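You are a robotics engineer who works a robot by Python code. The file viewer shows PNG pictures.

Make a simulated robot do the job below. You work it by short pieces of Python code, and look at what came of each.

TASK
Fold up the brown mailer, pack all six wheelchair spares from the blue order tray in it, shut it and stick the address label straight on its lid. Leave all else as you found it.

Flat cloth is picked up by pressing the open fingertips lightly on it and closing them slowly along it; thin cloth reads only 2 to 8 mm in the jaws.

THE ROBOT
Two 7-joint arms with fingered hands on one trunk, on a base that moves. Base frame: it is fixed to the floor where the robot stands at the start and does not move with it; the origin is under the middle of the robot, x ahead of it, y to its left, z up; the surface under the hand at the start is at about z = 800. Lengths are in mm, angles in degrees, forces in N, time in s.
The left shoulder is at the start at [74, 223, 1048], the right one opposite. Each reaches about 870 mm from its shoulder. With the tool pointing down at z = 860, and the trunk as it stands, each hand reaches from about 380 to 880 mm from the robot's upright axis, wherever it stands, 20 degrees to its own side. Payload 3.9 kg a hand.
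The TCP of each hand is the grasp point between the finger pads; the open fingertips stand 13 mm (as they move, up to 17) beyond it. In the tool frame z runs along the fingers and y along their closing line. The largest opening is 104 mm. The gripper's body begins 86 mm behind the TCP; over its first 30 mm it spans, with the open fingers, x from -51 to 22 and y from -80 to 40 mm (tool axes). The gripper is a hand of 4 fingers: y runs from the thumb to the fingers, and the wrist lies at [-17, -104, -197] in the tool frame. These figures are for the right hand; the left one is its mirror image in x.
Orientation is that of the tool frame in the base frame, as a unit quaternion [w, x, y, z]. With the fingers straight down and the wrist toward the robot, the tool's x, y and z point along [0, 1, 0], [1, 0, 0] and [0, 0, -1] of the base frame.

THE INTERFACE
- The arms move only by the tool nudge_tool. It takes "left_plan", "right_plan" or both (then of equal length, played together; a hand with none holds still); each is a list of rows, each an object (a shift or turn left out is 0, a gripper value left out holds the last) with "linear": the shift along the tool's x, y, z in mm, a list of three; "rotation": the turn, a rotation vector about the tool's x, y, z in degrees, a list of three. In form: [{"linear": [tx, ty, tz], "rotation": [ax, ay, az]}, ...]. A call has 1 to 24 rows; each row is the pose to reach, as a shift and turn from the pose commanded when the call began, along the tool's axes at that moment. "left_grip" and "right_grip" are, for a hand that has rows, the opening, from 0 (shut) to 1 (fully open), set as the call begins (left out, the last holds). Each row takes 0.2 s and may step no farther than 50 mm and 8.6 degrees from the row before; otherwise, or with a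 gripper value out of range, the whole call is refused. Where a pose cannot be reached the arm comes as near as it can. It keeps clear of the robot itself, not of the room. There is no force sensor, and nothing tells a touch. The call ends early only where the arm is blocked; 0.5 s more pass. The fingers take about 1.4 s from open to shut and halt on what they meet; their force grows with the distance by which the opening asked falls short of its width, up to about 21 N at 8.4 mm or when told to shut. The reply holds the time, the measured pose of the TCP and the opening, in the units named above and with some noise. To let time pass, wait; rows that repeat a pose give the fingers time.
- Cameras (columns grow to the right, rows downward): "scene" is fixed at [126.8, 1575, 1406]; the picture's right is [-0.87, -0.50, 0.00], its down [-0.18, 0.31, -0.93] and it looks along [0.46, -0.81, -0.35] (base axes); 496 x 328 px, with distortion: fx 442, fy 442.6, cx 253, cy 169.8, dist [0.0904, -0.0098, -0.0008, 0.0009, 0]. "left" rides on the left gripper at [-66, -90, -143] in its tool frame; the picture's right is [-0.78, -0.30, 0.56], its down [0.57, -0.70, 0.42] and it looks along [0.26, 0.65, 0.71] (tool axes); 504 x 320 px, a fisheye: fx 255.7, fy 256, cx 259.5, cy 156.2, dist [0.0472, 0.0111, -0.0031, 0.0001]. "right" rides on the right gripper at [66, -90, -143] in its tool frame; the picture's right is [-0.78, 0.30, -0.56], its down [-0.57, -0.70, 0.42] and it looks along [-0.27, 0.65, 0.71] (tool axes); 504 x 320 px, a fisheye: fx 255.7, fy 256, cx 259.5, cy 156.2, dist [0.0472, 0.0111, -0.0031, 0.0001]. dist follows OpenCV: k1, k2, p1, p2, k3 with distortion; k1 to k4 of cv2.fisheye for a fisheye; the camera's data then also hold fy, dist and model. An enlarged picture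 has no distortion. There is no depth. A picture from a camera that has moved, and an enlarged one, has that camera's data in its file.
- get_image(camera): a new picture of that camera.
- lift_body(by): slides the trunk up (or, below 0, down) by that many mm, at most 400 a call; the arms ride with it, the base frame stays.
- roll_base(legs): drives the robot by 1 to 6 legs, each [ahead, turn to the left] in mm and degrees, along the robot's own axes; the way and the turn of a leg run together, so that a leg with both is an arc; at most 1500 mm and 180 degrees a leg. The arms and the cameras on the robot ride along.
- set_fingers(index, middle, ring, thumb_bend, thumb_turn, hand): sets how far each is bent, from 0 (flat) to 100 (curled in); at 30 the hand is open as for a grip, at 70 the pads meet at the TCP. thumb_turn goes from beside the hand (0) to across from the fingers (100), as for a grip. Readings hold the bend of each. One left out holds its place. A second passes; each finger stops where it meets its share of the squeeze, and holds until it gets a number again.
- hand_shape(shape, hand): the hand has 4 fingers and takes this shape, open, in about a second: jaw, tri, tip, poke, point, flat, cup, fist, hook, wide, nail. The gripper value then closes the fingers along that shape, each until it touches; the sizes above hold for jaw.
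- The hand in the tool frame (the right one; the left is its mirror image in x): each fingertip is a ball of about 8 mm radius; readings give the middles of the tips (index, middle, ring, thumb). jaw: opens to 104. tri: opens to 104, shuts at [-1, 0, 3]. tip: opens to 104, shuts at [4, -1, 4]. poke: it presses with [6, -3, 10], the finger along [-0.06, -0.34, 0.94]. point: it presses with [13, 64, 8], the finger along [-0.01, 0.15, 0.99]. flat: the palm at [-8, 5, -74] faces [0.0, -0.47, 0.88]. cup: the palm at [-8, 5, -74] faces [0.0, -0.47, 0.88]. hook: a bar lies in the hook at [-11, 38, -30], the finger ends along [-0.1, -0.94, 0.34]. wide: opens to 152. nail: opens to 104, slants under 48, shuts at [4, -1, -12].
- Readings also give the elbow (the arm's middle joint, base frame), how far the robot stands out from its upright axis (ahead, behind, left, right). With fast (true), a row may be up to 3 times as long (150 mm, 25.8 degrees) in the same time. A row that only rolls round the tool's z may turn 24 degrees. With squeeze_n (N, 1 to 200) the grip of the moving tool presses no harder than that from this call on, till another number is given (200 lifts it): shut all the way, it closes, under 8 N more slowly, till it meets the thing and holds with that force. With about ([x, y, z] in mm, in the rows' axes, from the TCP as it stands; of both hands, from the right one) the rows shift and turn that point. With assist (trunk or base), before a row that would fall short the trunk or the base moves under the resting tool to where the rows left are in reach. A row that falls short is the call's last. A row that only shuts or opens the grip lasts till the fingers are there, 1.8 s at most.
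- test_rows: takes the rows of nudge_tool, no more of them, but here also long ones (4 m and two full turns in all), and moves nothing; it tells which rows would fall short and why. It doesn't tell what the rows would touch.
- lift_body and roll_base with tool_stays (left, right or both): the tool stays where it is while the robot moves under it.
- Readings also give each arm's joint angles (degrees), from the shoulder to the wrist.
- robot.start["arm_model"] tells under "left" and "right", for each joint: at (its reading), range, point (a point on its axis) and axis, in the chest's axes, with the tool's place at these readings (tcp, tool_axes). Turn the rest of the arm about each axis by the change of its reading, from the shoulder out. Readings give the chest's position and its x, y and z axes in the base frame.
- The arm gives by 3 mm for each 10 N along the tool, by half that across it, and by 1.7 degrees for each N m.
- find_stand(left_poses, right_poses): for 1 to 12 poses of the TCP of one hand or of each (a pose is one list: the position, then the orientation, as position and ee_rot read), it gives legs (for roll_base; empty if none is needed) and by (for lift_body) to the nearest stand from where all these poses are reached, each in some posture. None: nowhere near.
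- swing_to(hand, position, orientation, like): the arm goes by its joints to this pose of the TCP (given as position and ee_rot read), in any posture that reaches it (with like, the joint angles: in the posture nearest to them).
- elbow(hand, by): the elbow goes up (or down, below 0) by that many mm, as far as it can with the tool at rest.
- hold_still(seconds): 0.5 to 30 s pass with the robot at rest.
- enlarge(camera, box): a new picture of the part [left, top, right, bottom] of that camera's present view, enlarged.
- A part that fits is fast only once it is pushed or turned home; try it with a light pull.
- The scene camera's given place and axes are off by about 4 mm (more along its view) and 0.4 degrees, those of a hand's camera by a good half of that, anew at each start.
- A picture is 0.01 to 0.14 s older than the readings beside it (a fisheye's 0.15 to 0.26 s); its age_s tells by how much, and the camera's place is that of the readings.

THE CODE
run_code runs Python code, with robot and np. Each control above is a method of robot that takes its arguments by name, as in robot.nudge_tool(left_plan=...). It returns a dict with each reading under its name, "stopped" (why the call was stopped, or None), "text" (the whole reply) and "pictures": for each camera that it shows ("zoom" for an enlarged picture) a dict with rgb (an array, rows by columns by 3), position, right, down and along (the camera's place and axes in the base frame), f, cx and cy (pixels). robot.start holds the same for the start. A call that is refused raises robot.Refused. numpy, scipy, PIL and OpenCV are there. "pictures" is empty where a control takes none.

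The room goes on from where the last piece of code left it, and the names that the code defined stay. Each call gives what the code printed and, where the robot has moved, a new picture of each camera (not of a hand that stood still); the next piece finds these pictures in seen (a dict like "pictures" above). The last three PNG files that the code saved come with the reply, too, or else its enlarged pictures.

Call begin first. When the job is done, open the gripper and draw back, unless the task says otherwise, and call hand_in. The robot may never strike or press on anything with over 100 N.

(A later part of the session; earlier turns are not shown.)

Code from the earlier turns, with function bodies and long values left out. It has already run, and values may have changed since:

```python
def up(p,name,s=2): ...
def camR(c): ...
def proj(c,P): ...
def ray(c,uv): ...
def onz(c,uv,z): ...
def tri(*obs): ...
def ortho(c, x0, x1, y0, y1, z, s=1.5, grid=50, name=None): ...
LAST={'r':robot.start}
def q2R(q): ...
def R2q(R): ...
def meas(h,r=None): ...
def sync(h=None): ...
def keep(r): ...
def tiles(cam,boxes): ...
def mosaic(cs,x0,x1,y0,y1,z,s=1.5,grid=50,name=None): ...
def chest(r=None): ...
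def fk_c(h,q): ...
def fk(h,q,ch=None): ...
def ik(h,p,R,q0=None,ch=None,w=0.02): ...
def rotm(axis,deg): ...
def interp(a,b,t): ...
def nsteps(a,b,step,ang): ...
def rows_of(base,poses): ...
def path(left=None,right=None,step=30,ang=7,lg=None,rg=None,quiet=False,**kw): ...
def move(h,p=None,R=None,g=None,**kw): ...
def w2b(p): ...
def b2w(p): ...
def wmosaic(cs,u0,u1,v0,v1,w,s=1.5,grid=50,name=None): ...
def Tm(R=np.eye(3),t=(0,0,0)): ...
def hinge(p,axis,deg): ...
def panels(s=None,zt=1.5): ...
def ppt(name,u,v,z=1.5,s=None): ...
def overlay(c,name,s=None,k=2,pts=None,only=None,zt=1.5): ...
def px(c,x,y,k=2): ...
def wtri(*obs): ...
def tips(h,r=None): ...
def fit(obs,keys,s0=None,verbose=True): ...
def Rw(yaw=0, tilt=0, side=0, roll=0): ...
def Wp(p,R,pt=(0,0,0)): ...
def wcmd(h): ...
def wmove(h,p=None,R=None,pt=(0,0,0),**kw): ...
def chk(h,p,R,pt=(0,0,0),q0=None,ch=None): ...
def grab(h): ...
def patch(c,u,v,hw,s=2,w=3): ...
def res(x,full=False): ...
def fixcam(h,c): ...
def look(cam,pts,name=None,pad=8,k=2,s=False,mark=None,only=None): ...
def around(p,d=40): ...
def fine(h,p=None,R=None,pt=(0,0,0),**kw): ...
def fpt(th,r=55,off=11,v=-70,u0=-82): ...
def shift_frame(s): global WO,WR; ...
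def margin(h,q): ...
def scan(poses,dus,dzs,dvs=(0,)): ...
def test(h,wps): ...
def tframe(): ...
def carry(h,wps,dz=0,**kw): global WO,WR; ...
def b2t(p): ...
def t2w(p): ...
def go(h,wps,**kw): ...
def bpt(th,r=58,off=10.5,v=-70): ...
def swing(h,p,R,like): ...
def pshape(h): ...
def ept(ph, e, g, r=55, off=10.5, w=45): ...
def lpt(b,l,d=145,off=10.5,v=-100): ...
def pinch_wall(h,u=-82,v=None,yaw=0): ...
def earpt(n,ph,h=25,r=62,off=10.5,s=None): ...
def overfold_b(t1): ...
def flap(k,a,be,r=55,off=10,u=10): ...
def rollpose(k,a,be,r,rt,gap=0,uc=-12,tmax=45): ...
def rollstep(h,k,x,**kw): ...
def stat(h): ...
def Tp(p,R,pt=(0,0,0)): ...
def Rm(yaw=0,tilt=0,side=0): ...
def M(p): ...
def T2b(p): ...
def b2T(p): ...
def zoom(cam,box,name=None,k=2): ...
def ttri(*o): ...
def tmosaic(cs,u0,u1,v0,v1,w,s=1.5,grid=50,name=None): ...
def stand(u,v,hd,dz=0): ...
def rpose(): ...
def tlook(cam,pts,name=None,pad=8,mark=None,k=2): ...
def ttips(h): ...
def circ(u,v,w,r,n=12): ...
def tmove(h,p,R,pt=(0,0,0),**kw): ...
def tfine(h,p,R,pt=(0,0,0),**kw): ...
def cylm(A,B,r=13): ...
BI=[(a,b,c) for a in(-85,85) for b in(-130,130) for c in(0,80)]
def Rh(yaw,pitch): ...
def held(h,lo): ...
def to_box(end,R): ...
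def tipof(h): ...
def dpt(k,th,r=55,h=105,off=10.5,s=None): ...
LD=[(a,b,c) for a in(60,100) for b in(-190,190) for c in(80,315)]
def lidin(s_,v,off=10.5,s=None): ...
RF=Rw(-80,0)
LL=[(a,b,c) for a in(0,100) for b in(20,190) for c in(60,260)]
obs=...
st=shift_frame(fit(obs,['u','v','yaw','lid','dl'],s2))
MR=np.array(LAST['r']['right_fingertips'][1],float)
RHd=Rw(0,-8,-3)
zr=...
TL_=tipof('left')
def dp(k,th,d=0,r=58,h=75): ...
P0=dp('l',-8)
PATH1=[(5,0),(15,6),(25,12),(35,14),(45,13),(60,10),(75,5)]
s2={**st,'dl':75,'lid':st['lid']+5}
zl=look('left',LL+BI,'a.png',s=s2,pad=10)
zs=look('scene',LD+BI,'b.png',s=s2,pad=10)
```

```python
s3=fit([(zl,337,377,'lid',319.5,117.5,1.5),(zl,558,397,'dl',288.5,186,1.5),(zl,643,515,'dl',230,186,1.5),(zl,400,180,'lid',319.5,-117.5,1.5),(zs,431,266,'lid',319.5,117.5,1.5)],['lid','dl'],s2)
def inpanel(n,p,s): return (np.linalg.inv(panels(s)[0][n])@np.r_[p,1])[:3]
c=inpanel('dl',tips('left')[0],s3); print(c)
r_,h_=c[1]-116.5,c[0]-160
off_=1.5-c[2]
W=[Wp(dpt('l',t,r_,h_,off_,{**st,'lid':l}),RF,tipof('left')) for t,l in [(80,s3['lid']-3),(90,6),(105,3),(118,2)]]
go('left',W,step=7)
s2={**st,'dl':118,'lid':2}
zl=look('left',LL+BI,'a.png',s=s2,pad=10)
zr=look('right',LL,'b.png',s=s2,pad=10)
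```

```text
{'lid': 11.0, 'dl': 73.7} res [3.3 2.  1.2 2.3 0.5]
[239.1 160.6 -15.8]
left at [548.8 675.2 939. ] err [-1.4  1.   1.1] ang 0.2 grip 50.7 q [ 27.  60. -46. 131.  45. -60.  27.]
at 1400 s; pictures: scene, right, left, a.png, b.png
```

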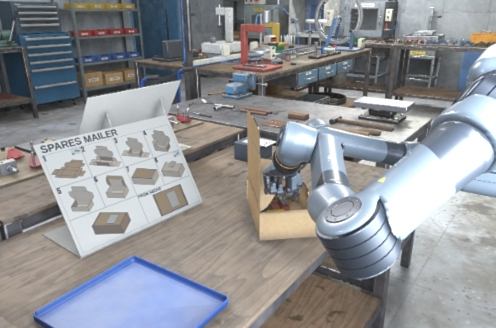

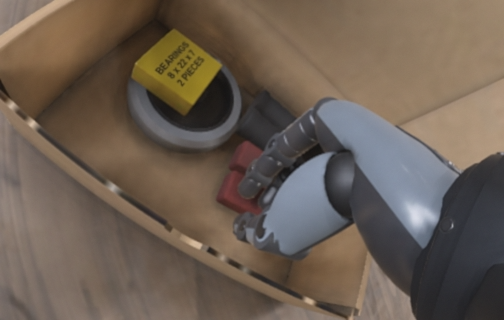

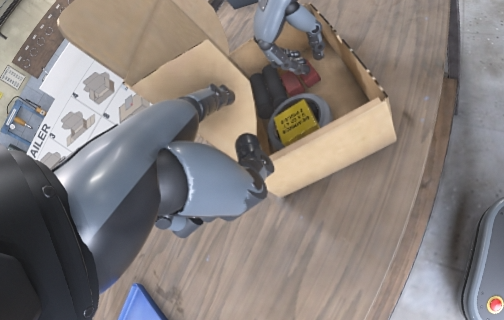

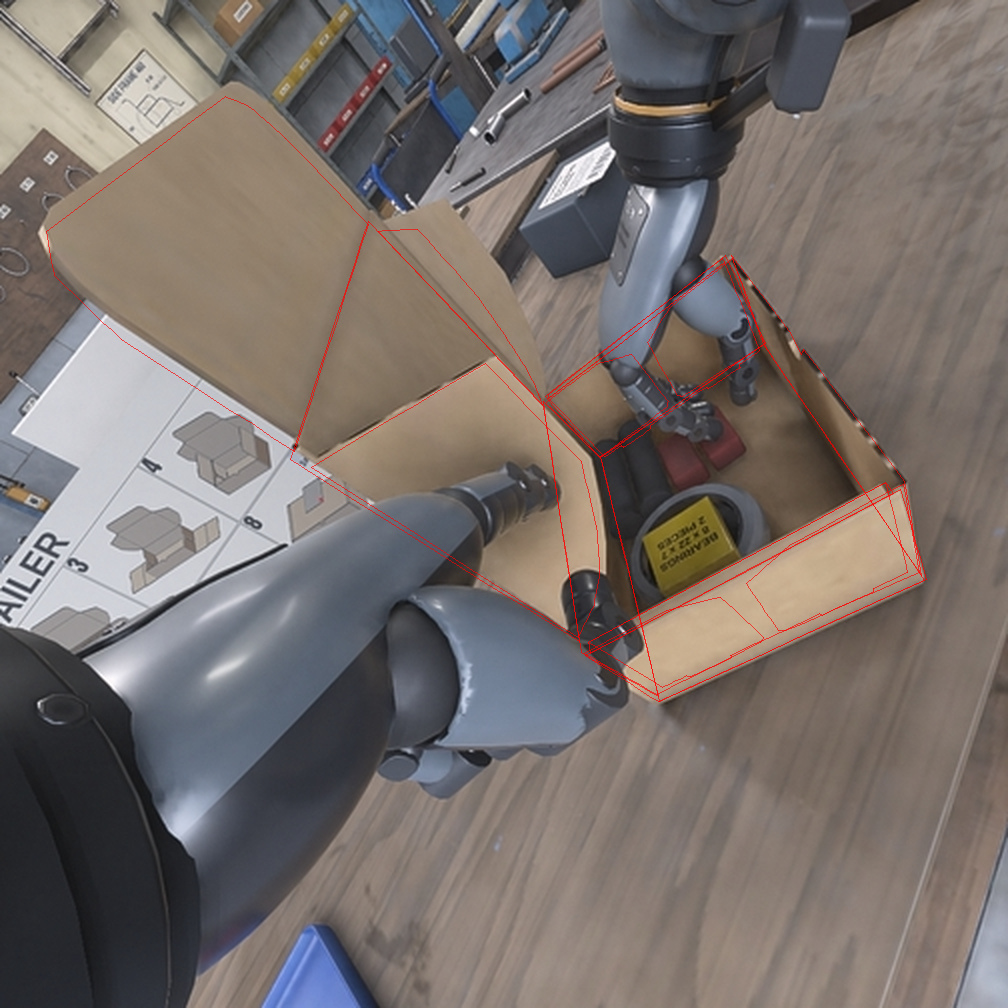

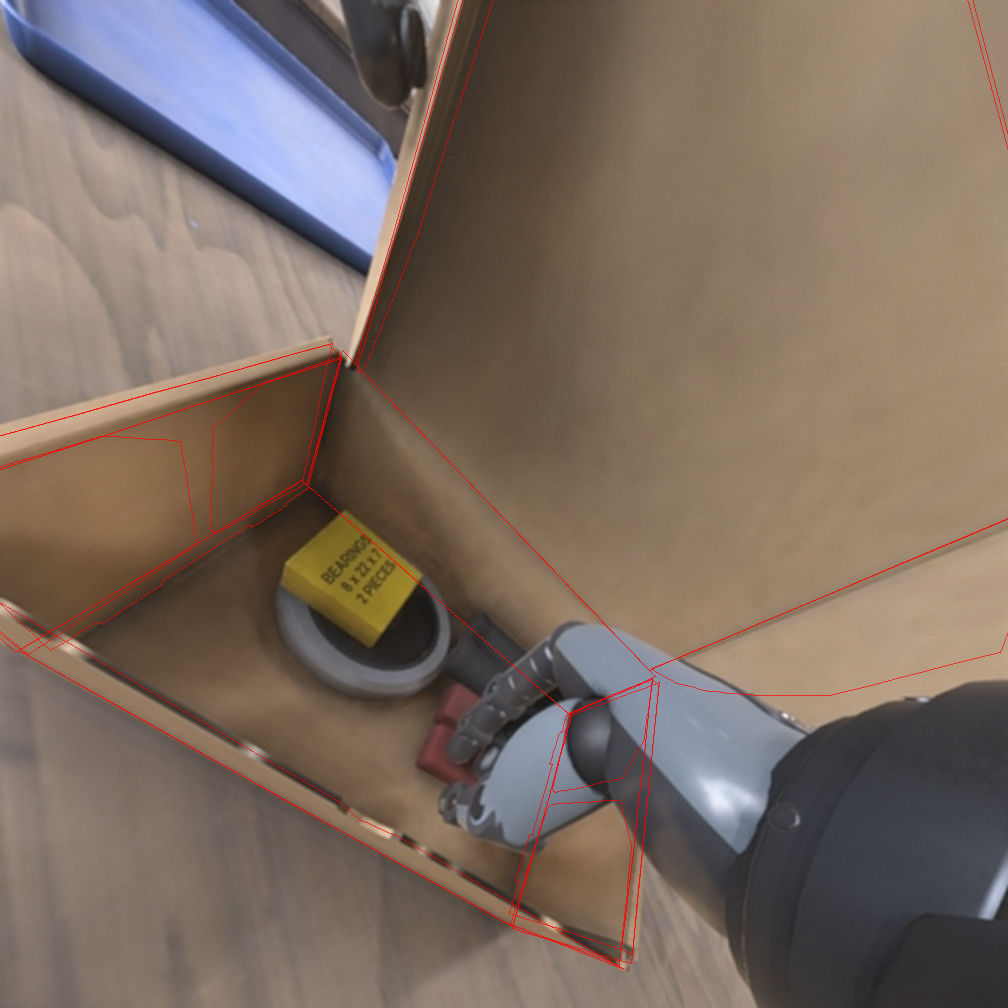

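```python
T_=tipof('left')
go('left',[Wp(dpt('l',126,r_,h_,off_,{**st,'lid':2}),RF,T_)],step=4); keep(robot.hold_still(seconds=0.5))
go('left',[Wp(dpt('l',t,r_,h_,off_,{**st,'lid':2}),RF,T_) for t in (110,90,75)]+[Wp((50,190,170),RF,T_)],step=10)
keep(robot.hold_still(seconds=1))
s2={**st,'dl':85,'lid':0}
zl=look('left',LL,'a.png',s=s2,pad=10)
zr=look('right',LL,'b.png',s=s2,pad=10)
```

```text
left at [551.8 673.4 935.2] err [-1.5  0.4  0.6] ang 0.2 grip 53.1 q [ 27.  60. -46. 130.  44. -60.  26.]
left at [510.  743.7 943.7] err [ 1.9 -2.3 -1.6] ang 0.1 grip 50.4 q [ 13.  78. -35. 140.  52. -50.  23.]
at 1406 s; pictures: scene, left, a.png, b.png
```

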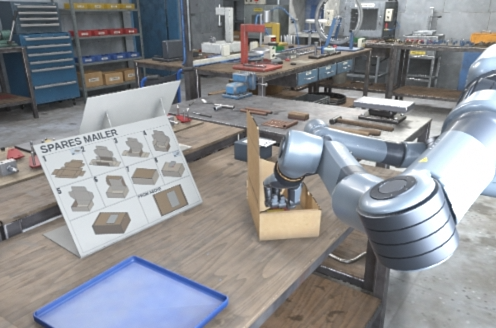

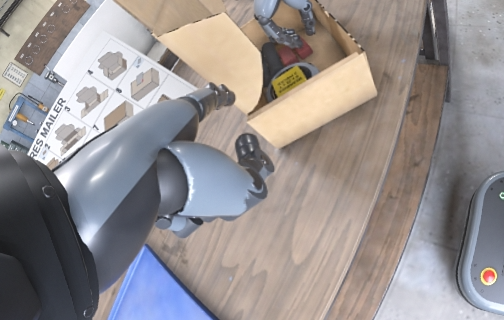

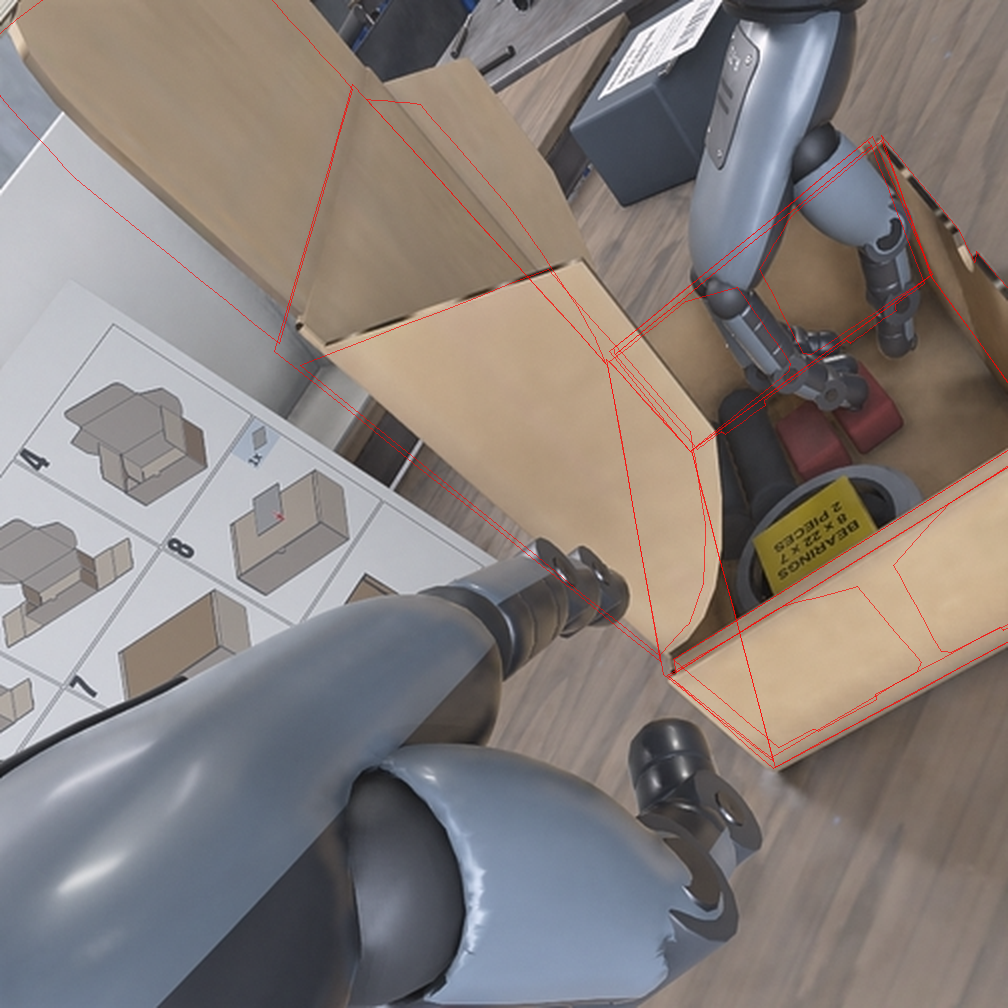

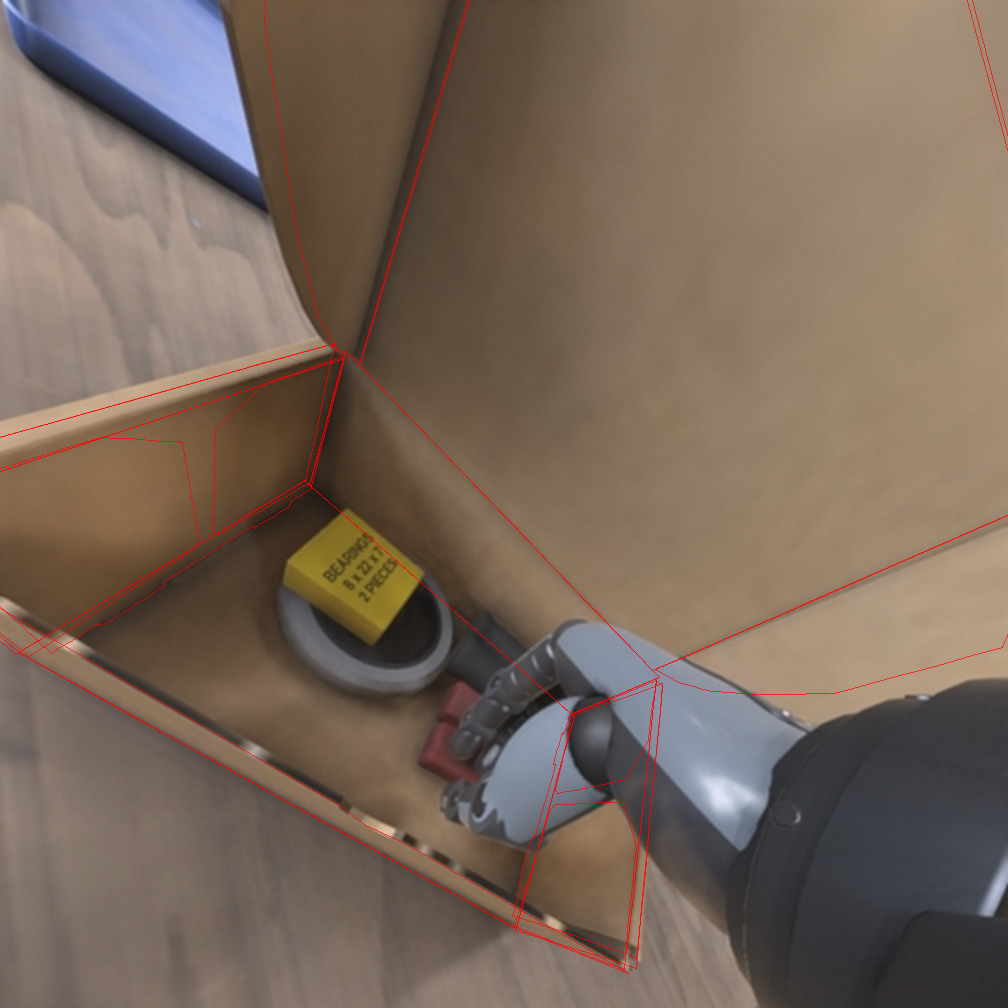

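```python
obs=[(zl,298,324,'lid',319.5,117.5,1.5),(zl,582,261,'dl',288.5,186,1.5),(zl,717,437,'dl',230,186,1.5),(zl,367,68,'lid',319.5,-117.5,1.5),(zl,466,60,'dr',288.5,-186,1.5),(zl,778,770,'sl',83,128.5,0),(zl,668,679,'sl',83,207,0),
 (zr,630,968,'sr',-83,-207,0),(zr,326,338,'sl',83,207,0),(zl,970,268,'f',-150,0,1.5),(zr,375,838,'f',-150,0,1.5)]
s3=fit(obs,['u','v','yaw','lid','dl','dr'],s2)
overlay(zr,'b.png',s3)
st=shift_frame(s3)
T_=tipof('left')
go('left',[Wp(dpt('l',t,50,78,15,{**st,'lid':4}),RF,T_) for t in (60,80,95,110,120,131)],step=8); keep(robot.hold_still(seconds=0.5))
zl=look('left',LL,'a.png',s={**st,'dl':130,'lid':4},pad=10)
go('left',[Wp(dpt('l',t,50,78,15,{**st,'lid':4}),RF,T_) for t in (115,95,80)]+[Wp((50,190,170),RF,T_)],step=10)
keep(robot.hold_still(seconds=1))
zl=look('left',LL,'b.png',s={**st,'dl':88},pad=10)
zr=look('right',LL,'c.png',s={**st,'dl':88},pad=10)
```

```text
{'u': -0.4, 'v': -0.4, 'yaw': 0.5, 'lid': 3.4, 'dl': 82.3, 'dr': 21.2} res [0.5 1.2 1.  0.4 0.5 0.5 2.2 4.  1.7 2.9 4.4]
box in table frame [79.8 76.   0. ] yaw 43.3
left at [555.6 661.4 930.6] err [ 1.1  1.  -1.2] ang 0.1 grip 48.0 q [ 28.  57. -48. 129.  42. -61.  27.]
left at [508.5 744.1 943.5] err [ 2.   0.7 -1.7] ang 0.1 grip 52.1 q [ 13.  78. -36. 141.  51. -50.  24.]
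at 1414 s; pictures: scene, a.png, b.png, c.png
```

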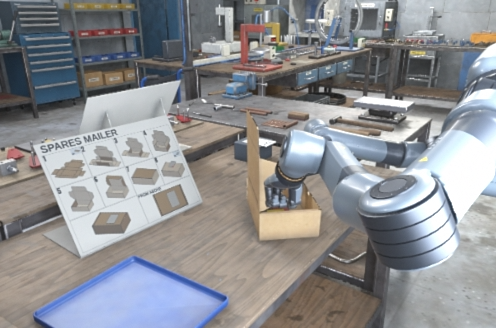

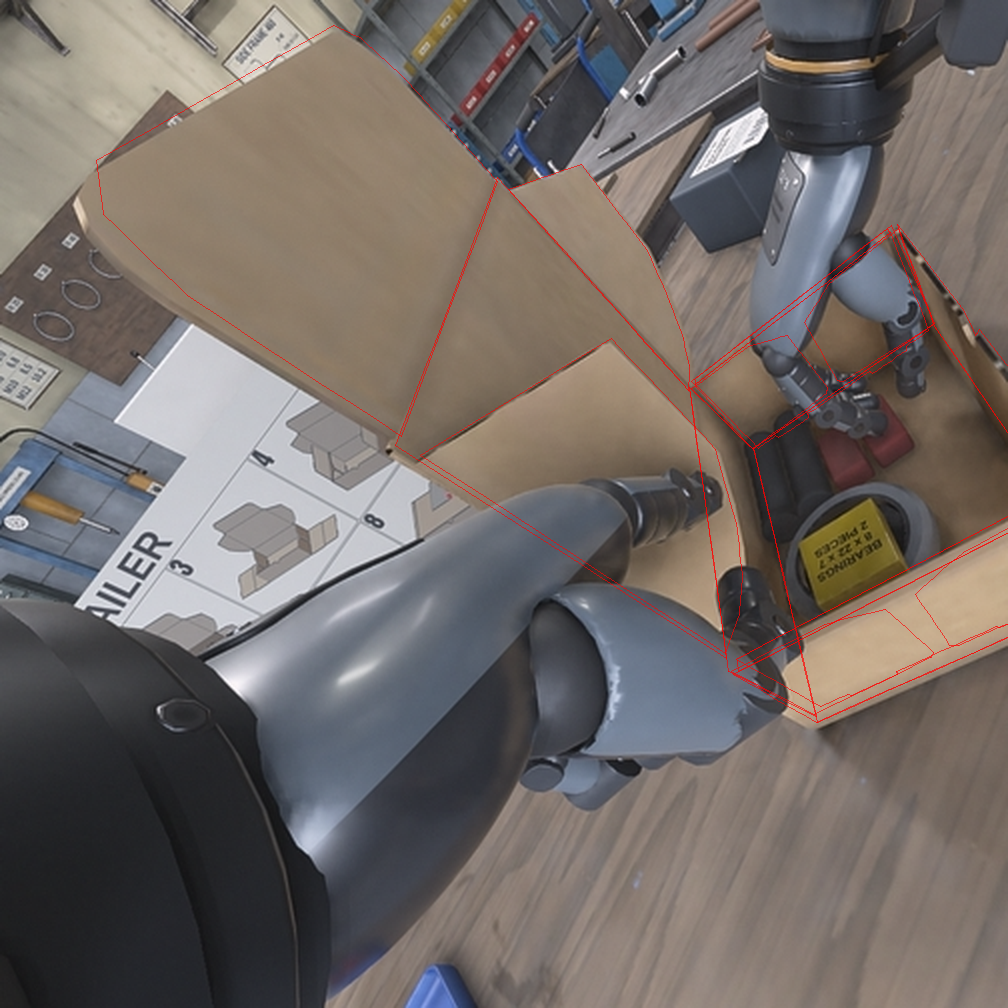

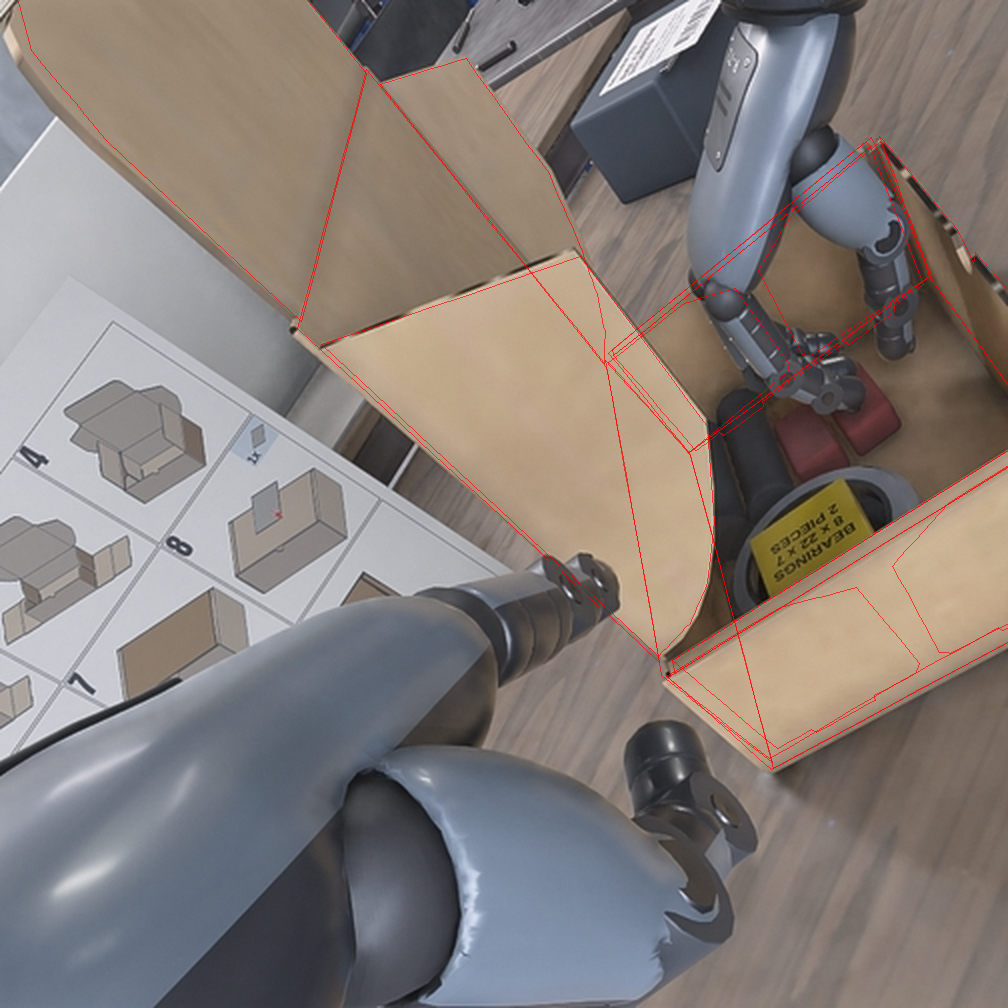

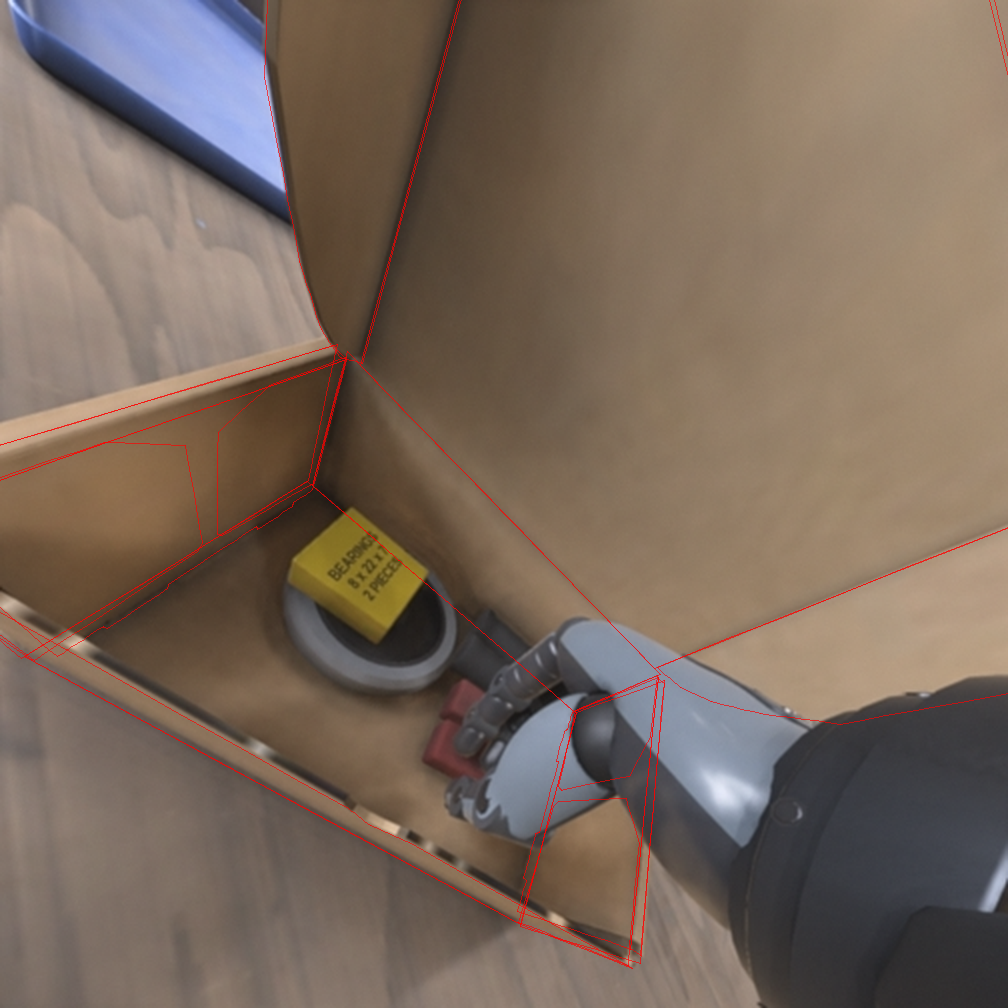

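```python
st['dl']=89
go('left',[Tp((-30,340,200),Rw(-45),T_),Tp((-60,400,190),Rw(-40),T_)],step=30)
wmove('right',(-21,-54,60),RHd,MR,step=10); wmove('right',(-30,-60,125),RHd,MR,step=20)
wmove('right',(-82,-70,120),Rw(0),step=20,g=0.33)
wmove('right',(-82,-70,50),Rw(0),step=15); print(tips('right'))
move('right',g=0,squeeze_n=18); keep(robot.hold_still(seconds=0.5)); print(tips('right'))
c0,y0=tframe(); Pv=np.array([25,80,0.]); PT=c0+rotm([0,0,1],y0)@Pv
wps=[]
for f in np.linspace(0,1,7)[1:]:
    y=y0+(-6-y0)*f; c=PT+f*np.array([15,20,0])-rotm([0,0,1],y)@Pv; wps.append((c[0],c[1],y))
print(np.round(wps))
carry('right',wps,step=8,ang=2.5); stat('right')
zl=look('left',BI,'a.png',s=st,pad=20)
zs=look('scene',BI+LD,'b.png',s=st,pad=10)
```

```text
left at [483.3 901.5 963.5] err [ 3.5 -0.3 -1.7] ang 0.3 grip 52.1 q [  7. 122. -30. 134. 128. -19. -36.]
right at [641.9 433.3 864.6] err [0.4 1.5 0.5] ang 0.3 grip 13.5 q [ 20.  26. -25. 102.  32. -78.  -4.]
right at [637.6 420.4 930.3] err [-0.4 -1.2  1.2] ang 0.3 grip 13.5 q [ 23.  28. -21. 109.  36. -87.  -2.]
right at [621.1 380.  920.3] err [ 0.3 -0.8  0.6] ang 0.3 grip 34.4 q [ 13.  30. -12. 114.  42. -79.  -8.]
right at [621.5 380.7 849.6] err [ 0.7 -0.1 -0.1] ang 0.2 grip 34.6 q [  9.  29. -16. 107.  39. -70. -13.]
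[[ -56.5  -61.9   46.2]
 [ -56.8  -81.4   46.5]
 [ -56.9 -102.4   49.8]
 [-108.   -69.7   46.6]]
right at [621.4 382.2 849.5] err [ 0.6  1.4 -0.2] ang 0.1 grip 0.0 q [  9.  29. -16. 108.  39. -70. -13.]
[[-76.  -62.6  45.7]
 [-76.8 -80.8  45.5]
 [-75.8 -99.6  49.5]
 [-89.8 -69.3  48. ]]
[[71. 75. 35.]
 [62. 75. 27.]
 [53. 78. 19.]
 [43. 81. 10.]
 [34. 87.  2.]
 [25. 94. -6.]]
right at [495.2 457.6 848.8] err [-0.3 -0.2 -0.9] ang 0.4 grip 0.0 q [-13.  13. -38. 124. -24. -80.  46.]
err [-0.3 -0.2 -0.9] ang 0.4 grip 0.0
[[ -77.3  -63.1   46.3]
 [ -78.5  -81.7   44.6]
 [ -75.2 -100.5   48.8]
 [ -92.8  -70.5   47. ]]
at 1431 s; pictures: scene, right, left, a.png, b.png
```

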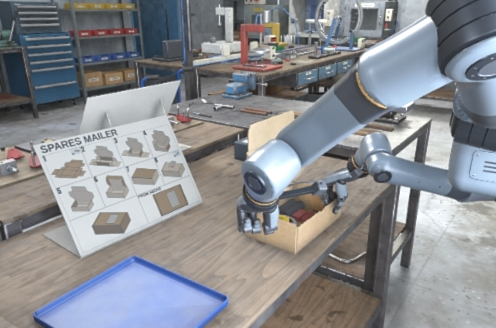

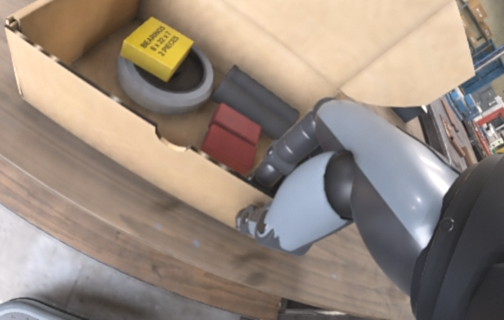

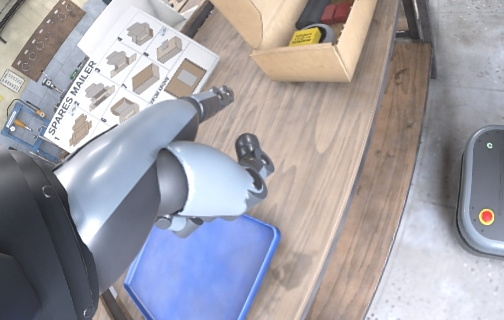

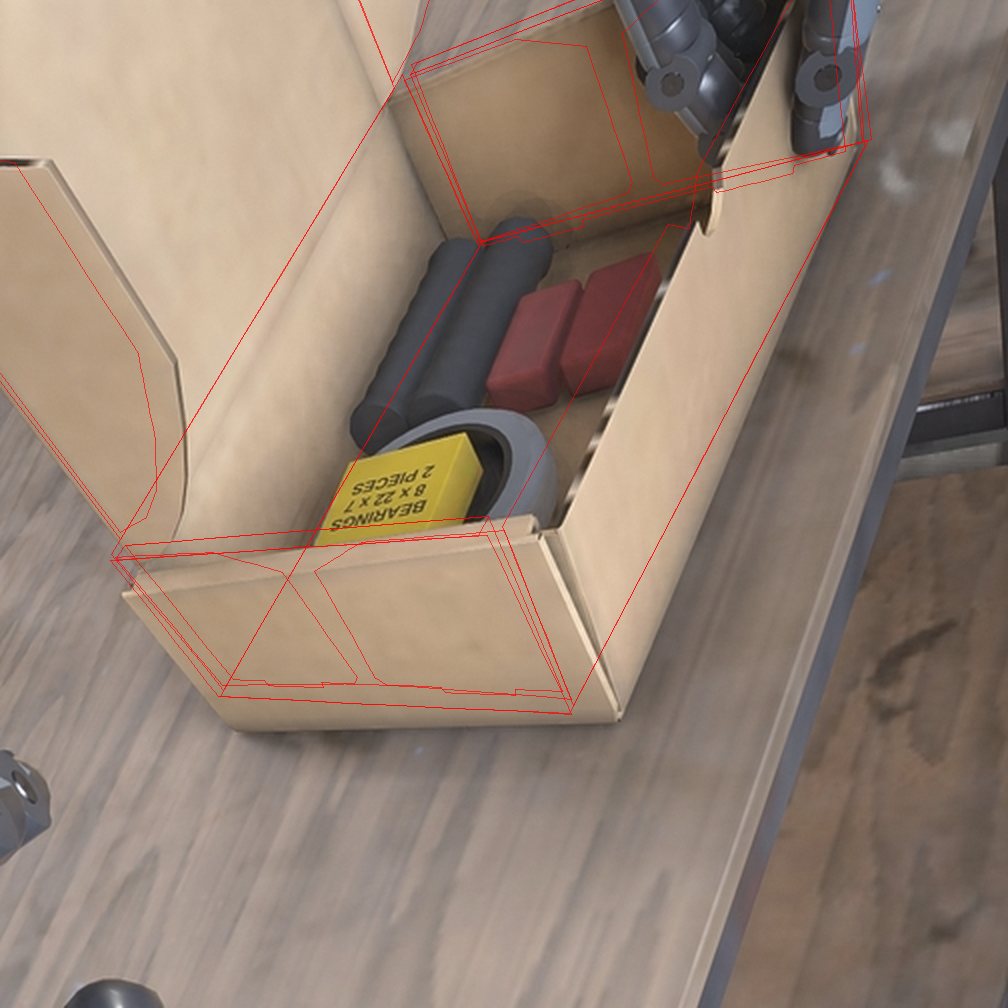

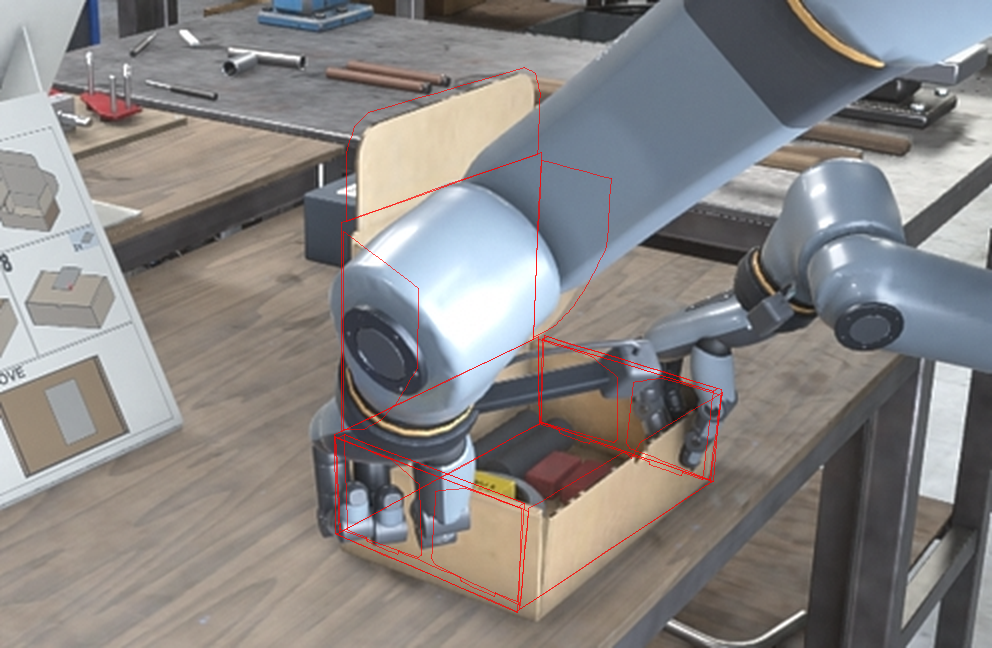

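```python
move('right',g=0.33,squeeze_n=200); keep(robot.hold_still(seconds=0.5))
wmove('right',(-82,-70,125),Rw(0),step=20)
go('right',[Wp((-70,-200,150),Rw(25)),Wp((-50,-300,170),Rw(45))],step=35)
pshape('right'); keep(robot.hand_shape(shape='jaw',hand='left')); move('left',g=0.12,quiet=True)
r=keep(robot.elbow(hand='left',by=-150)); sync('left'); print(b2w(r['left_elbow']),r['left_joint angles'])
zl=look('left',BI,'a.png',s=st,pad=25)
zr=look('right',BI+[(60,-190,210)],'b.png',s=st,pad=15)
zs=look('scene',BI+LD,'c.png',s=st,pad=10)
```

```text
right at [495.5 457.4 849.1] err [-0.  -0.4 -0.6] ang 0.4 grip 34.3 q [-13.  13. -38. 124. -24. -80.  46.]
right at [495.7 456.5 925. ] err [ 0.2 -1.3  0.3] ang 0.4 grip 34.4 q [ -6.  13. -38. 133. -20. -95.  44.]
right at [479.5 223.3 969.8] err [-1.5 -2.7  0.1] ang 0.4 grip 34.4 q [  -7.   22.   24.  134.   53. -101.  -27.]
[[15.9, 94.5, -24.4], [-11.3, -7.3, -56.2], [-29.3, -9.2, -60.6], [18.5, 29.9, -26.5]] [1.0, 100.0, 100.0, 100.0, 87.0]
[-586.2  458.2  490.7] [122.9, 125.7, -146.6, 136.4, 94.2, -36.0, -23.0]
at 1449 s; pictures: scene, right, left, a.png, b.png, c.png
```

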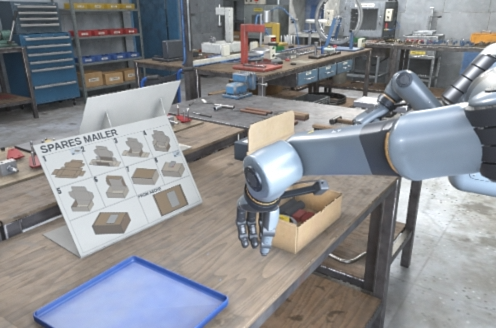

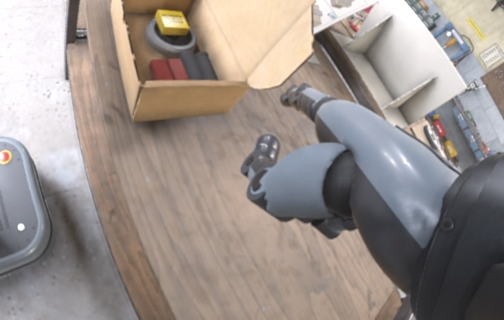

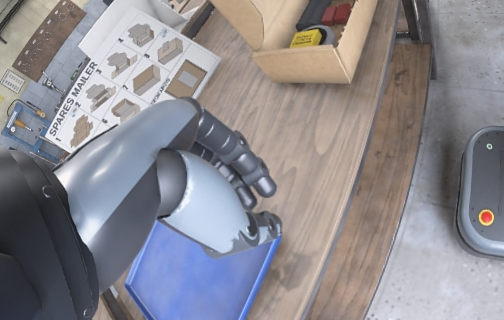

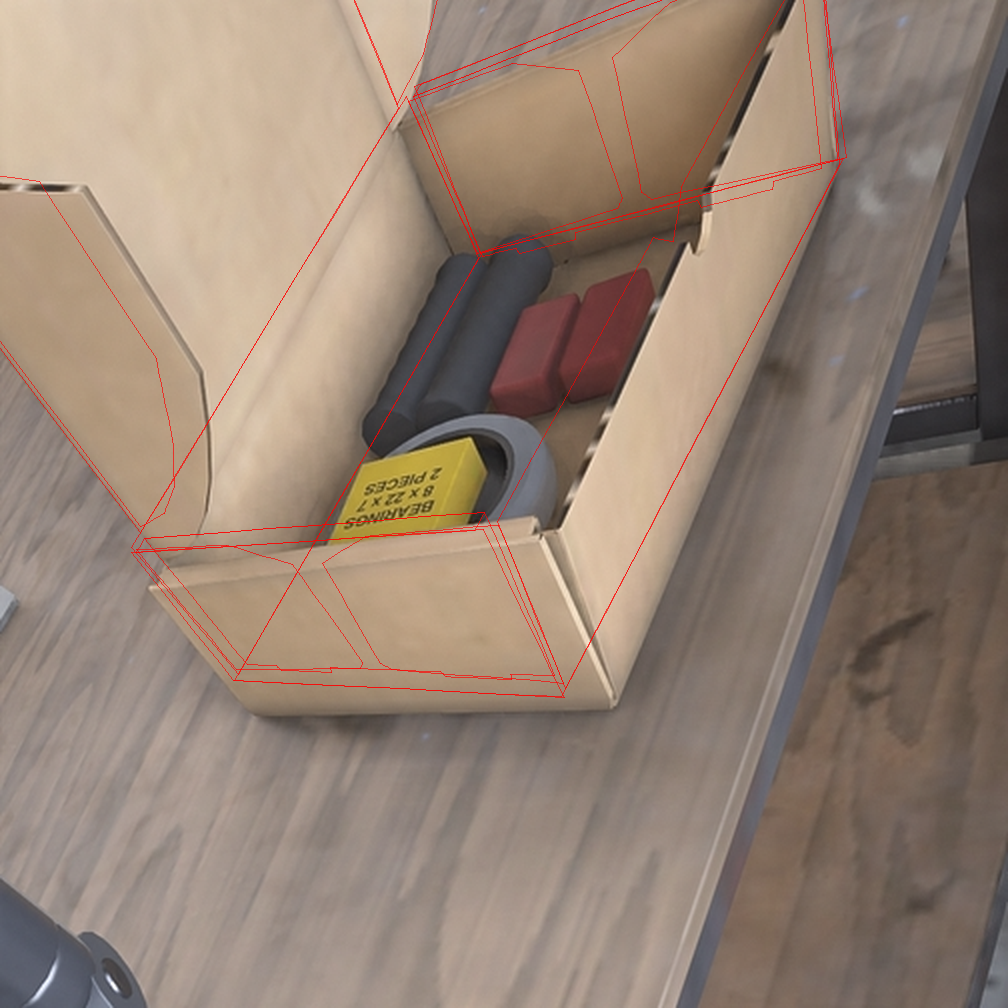

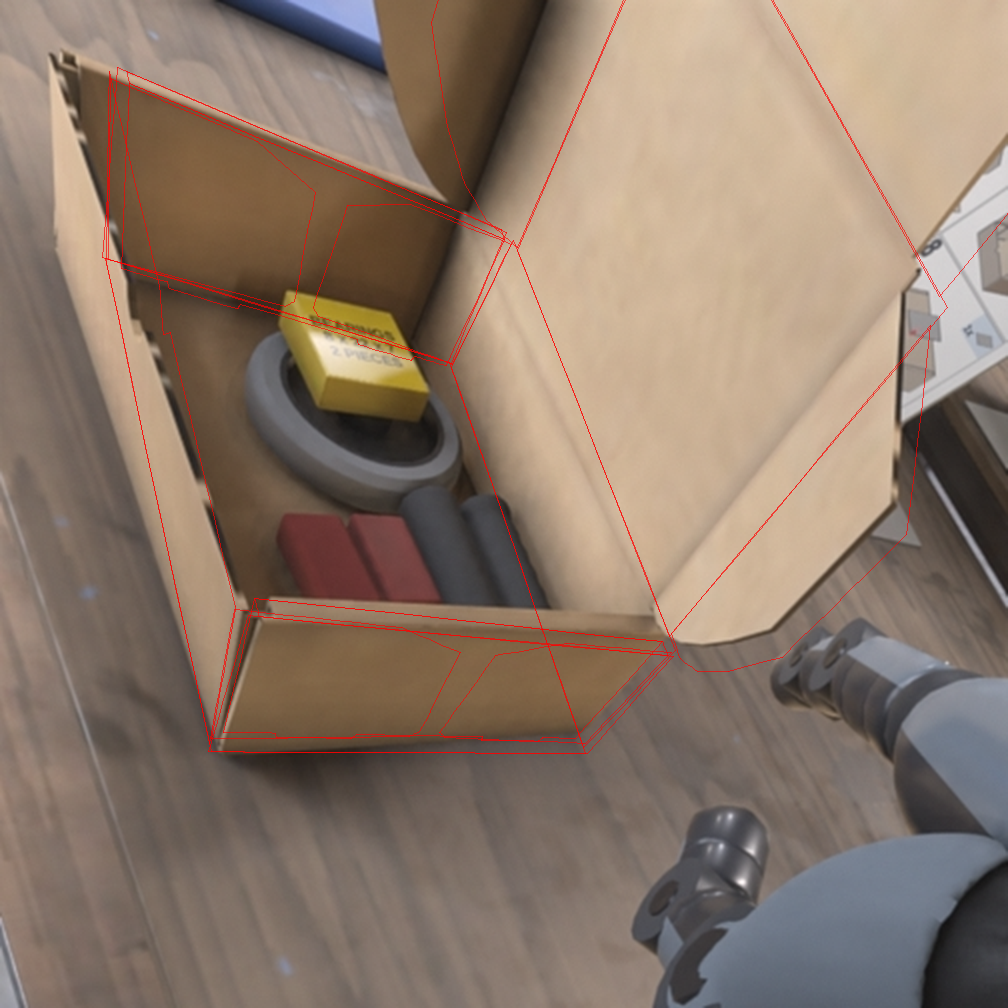

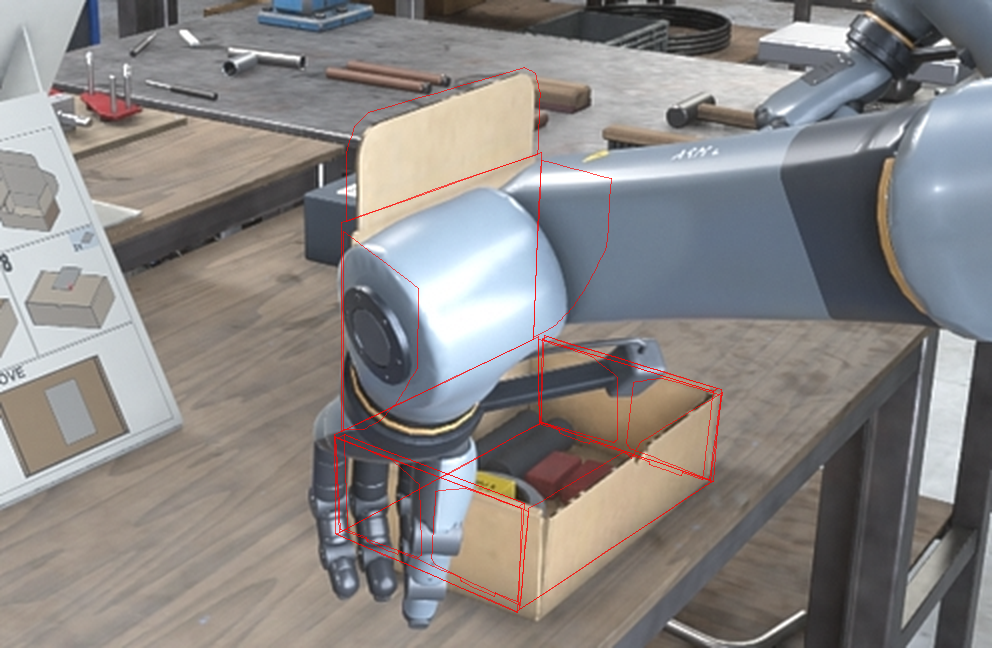

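```python
obs=[(zl,617,708,'sl',-83,128.5,0),(zl,152,588,'sl',83,207,0),(zl,258,716,'sl',83,128.5,0),(zl,695,250,'f',-150,0,1.5),(zl,82,188,'dl',288.5,186,1.5),(zl,201,372,'dl',230,186,1.5),
     (zr,222,752,'sr',-83,-128.5,0),(zr,267,616,'sr',-83,-207,0),(zr,668,637,'sr',83,-207,0),(zr,895,505,'dr',288.5,-186,1.5),(zr,776,628,'dr',230,-186,1.5),(zr,917,270,'lid',319.5,-117.5,1.5),(zs,537,619,'sl',-83,128.5,0)]
st=shift_frame(fit(obs,['u','v','yaw','lid','dl','dr'],st))
swing('left',*Tp((-90,470,230),Rw(-20)),[10,70,-20,125,50,-60,20])
go('left',[Wp((-70,200,190),Rw(-10)),Wp((-40,40,150),Rw(0))],step=35)
zl=look('left',BI,'a.png',s=st,pad=10)
wmosaic([zl],-100,100,-140,140,17,3.5,20,'b.png')
```

```text
{'u': -8.4, 'v': 7.9, 'yaw': 5.2, 'lid': 5.6, 'dl': 90.4, 'dr': 20.6} res [1.9 3.  4.5 3.6 1.1 1.5 0.9 1.6 3.4 0.6 0.7 1.  3.7]
box in table frame [ 17.4 103.1   0. ] yaw -0.8
left [-16.1, 63.7, 17.8, 139.8, 68.0, -72.4, 9.3] [-533.7  492.9  318.7]
left at [551.9 562.7 950.3] err [ 4.1 -0.9  0.6] ang 0.3 grip 11.2 q [ 34.  27. -58. 121.  11. -95.  67.]
at 1456 s; pictures: scene, left, a.png, b.png
```

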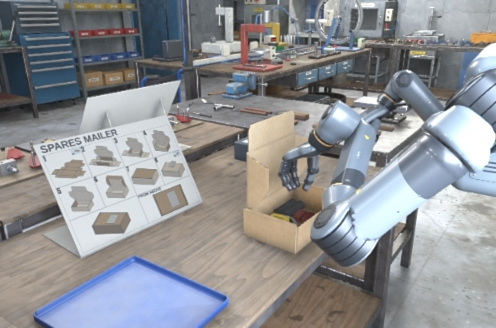

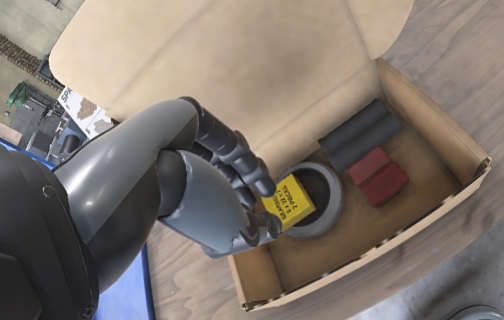

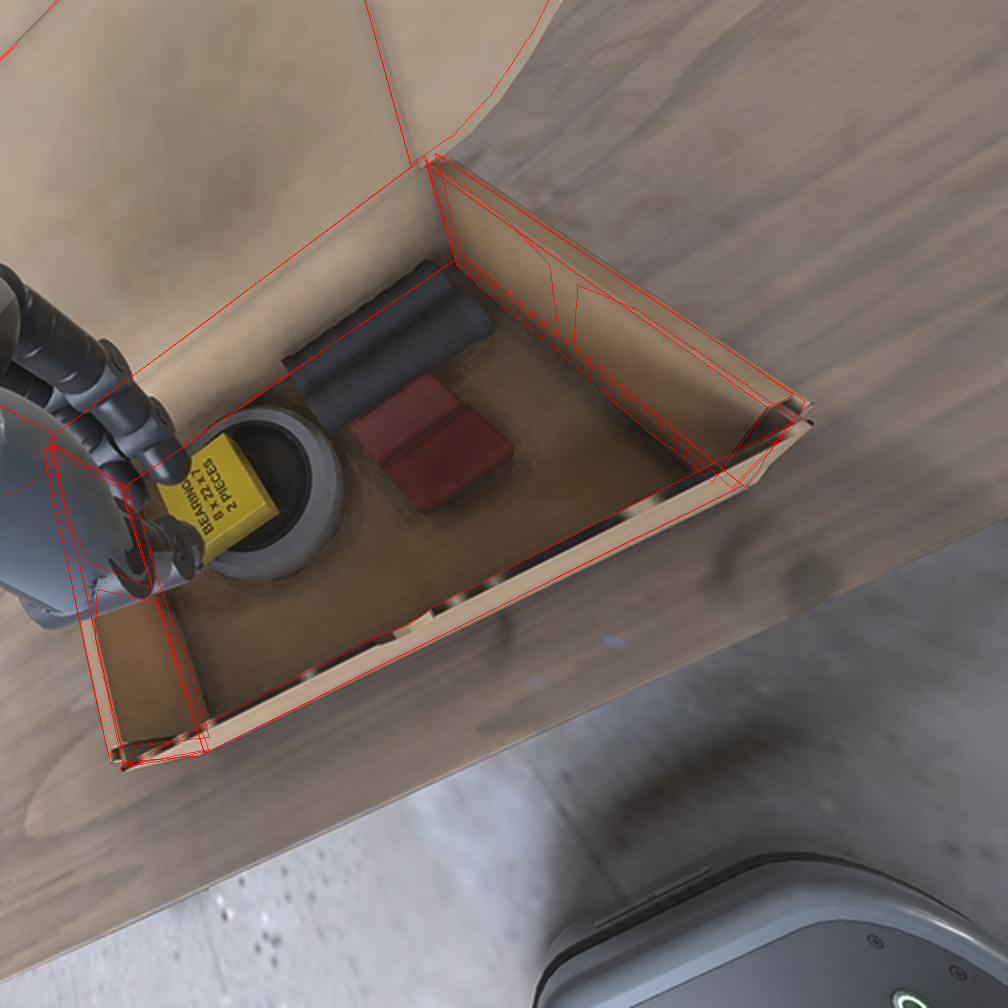

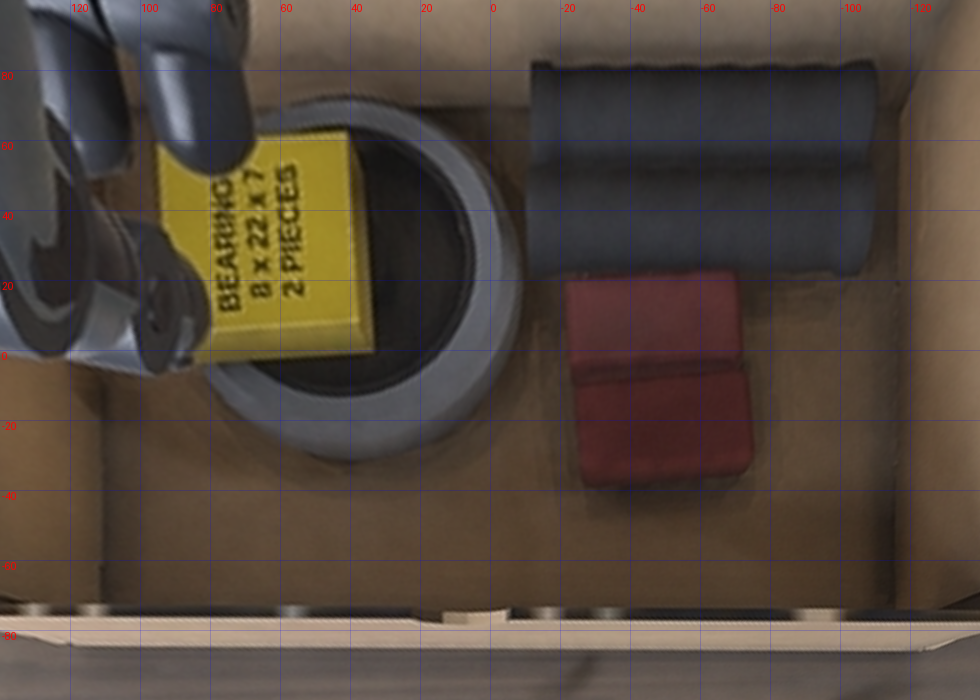

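```python
ML=np.array(LAST['r']['left_fingertips'][1],float); print(LAST['r']['left_fingertips'])
LHd=Rw(0,-8,3)
go('left',[Wp((-23,-40,120),LHd,ML),Wp((-23,-40,60),LHd,ML)],step=25)
fine('left',(-23,-40,38),LHd,ML,step=10)
wmove('left',(-23,-40,20),LHd,ML,step=5); stat('left')
T_=tipof('right'); print(T_)
RFr=Rw(72,8)
def dq(k,th,d=0,r=54,h=76,off=13): return dpt(k,th,r,h,off,s={**st,'lid':st['lid']+d})
P0=dq('r',5)
go('right',[Wp(P0+[-10,-90,25],RFr,T_),Wp(P0+[15,-40,10],RFr,T_),Wp(P0,RFr,T_)],step=25)
PATH2=[(20,0),(30,5),(40,10),(50,12),(62,11),(75,8)]
test('right',[Wp(dq('r',t,d),RFr,T_) for t,d in PATH2+[(90,0),(105,0),(130,0)]])
go('right',[Wp(dq('r',t,d),RFr,T_) for t,d in PATH2],step=7)
s2={**st,'dr':75,'lid':st['lid']+8}
LR=[(a,-b,c) for a,b,c in LL]
zr=look('right',LR+BI,'a.png',s=s2,pad=10)
zs=look('scene',LD+BI,'b.png',s=s2,pad=10)
```

```text
[[-8.1, 13.7, 4.3], [11.1, 14.2, 4.3], [30.6, 14.8, 1.8], [0.6, -14.8, 3.1]]
left at [542.7 472.8 864.3] err [ 1.4  0.5 -1. ] ang 0.1 grip 11.2 q [ 43.  13. -69.  98.  16. -91.  74.]
left at [542.1 472.7 842.5] err [ 0.8  0.4 -0.8] ang 0.1 grip 11.2 q [ 42.  13. -71.  95.  14. -88.  76.]
left at [545.  471.6 833. ] err [ 3.7 -0.7  7.7] ang 1.0 grip 12.3 q [ 42.  13. -72.  94.  13. -86.  76.]
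err [ 3.8 -0.3  7.7] ang 1.0 grip 12.3
[[-22.8 -59.6  29.6]
 [-19.9 -40.2  29.2]
 [-18.3 -21.   30.8]
 [-47.8 -51.1  32.1]]
[ 15.9  94.5 -24.4]
right at [632.8 250.1 917.6] err [ 0.7 -0.2 -0.5] ang 0.3 grip 49.8 q [ 20.  31.  11.  89.  71. -94. -60.]
every row is in reach
right fingertips at the last pose, as now bent (base frame): [[606.0, 424.0, 952.0], [587.0, 317.0, 969.0], [604.0, 307.0, 974.0], [577.0, 367.0, 945.0]]
right at [570.6 283.2 906.1] err [ 1.7 -2.7 -1.4] ang 0.7 grip 49.3 q [  7.  27.  12. 107.  69. -94. -54.]
at 1469 s; pictures: scene, right, left, a.png, b.png
```

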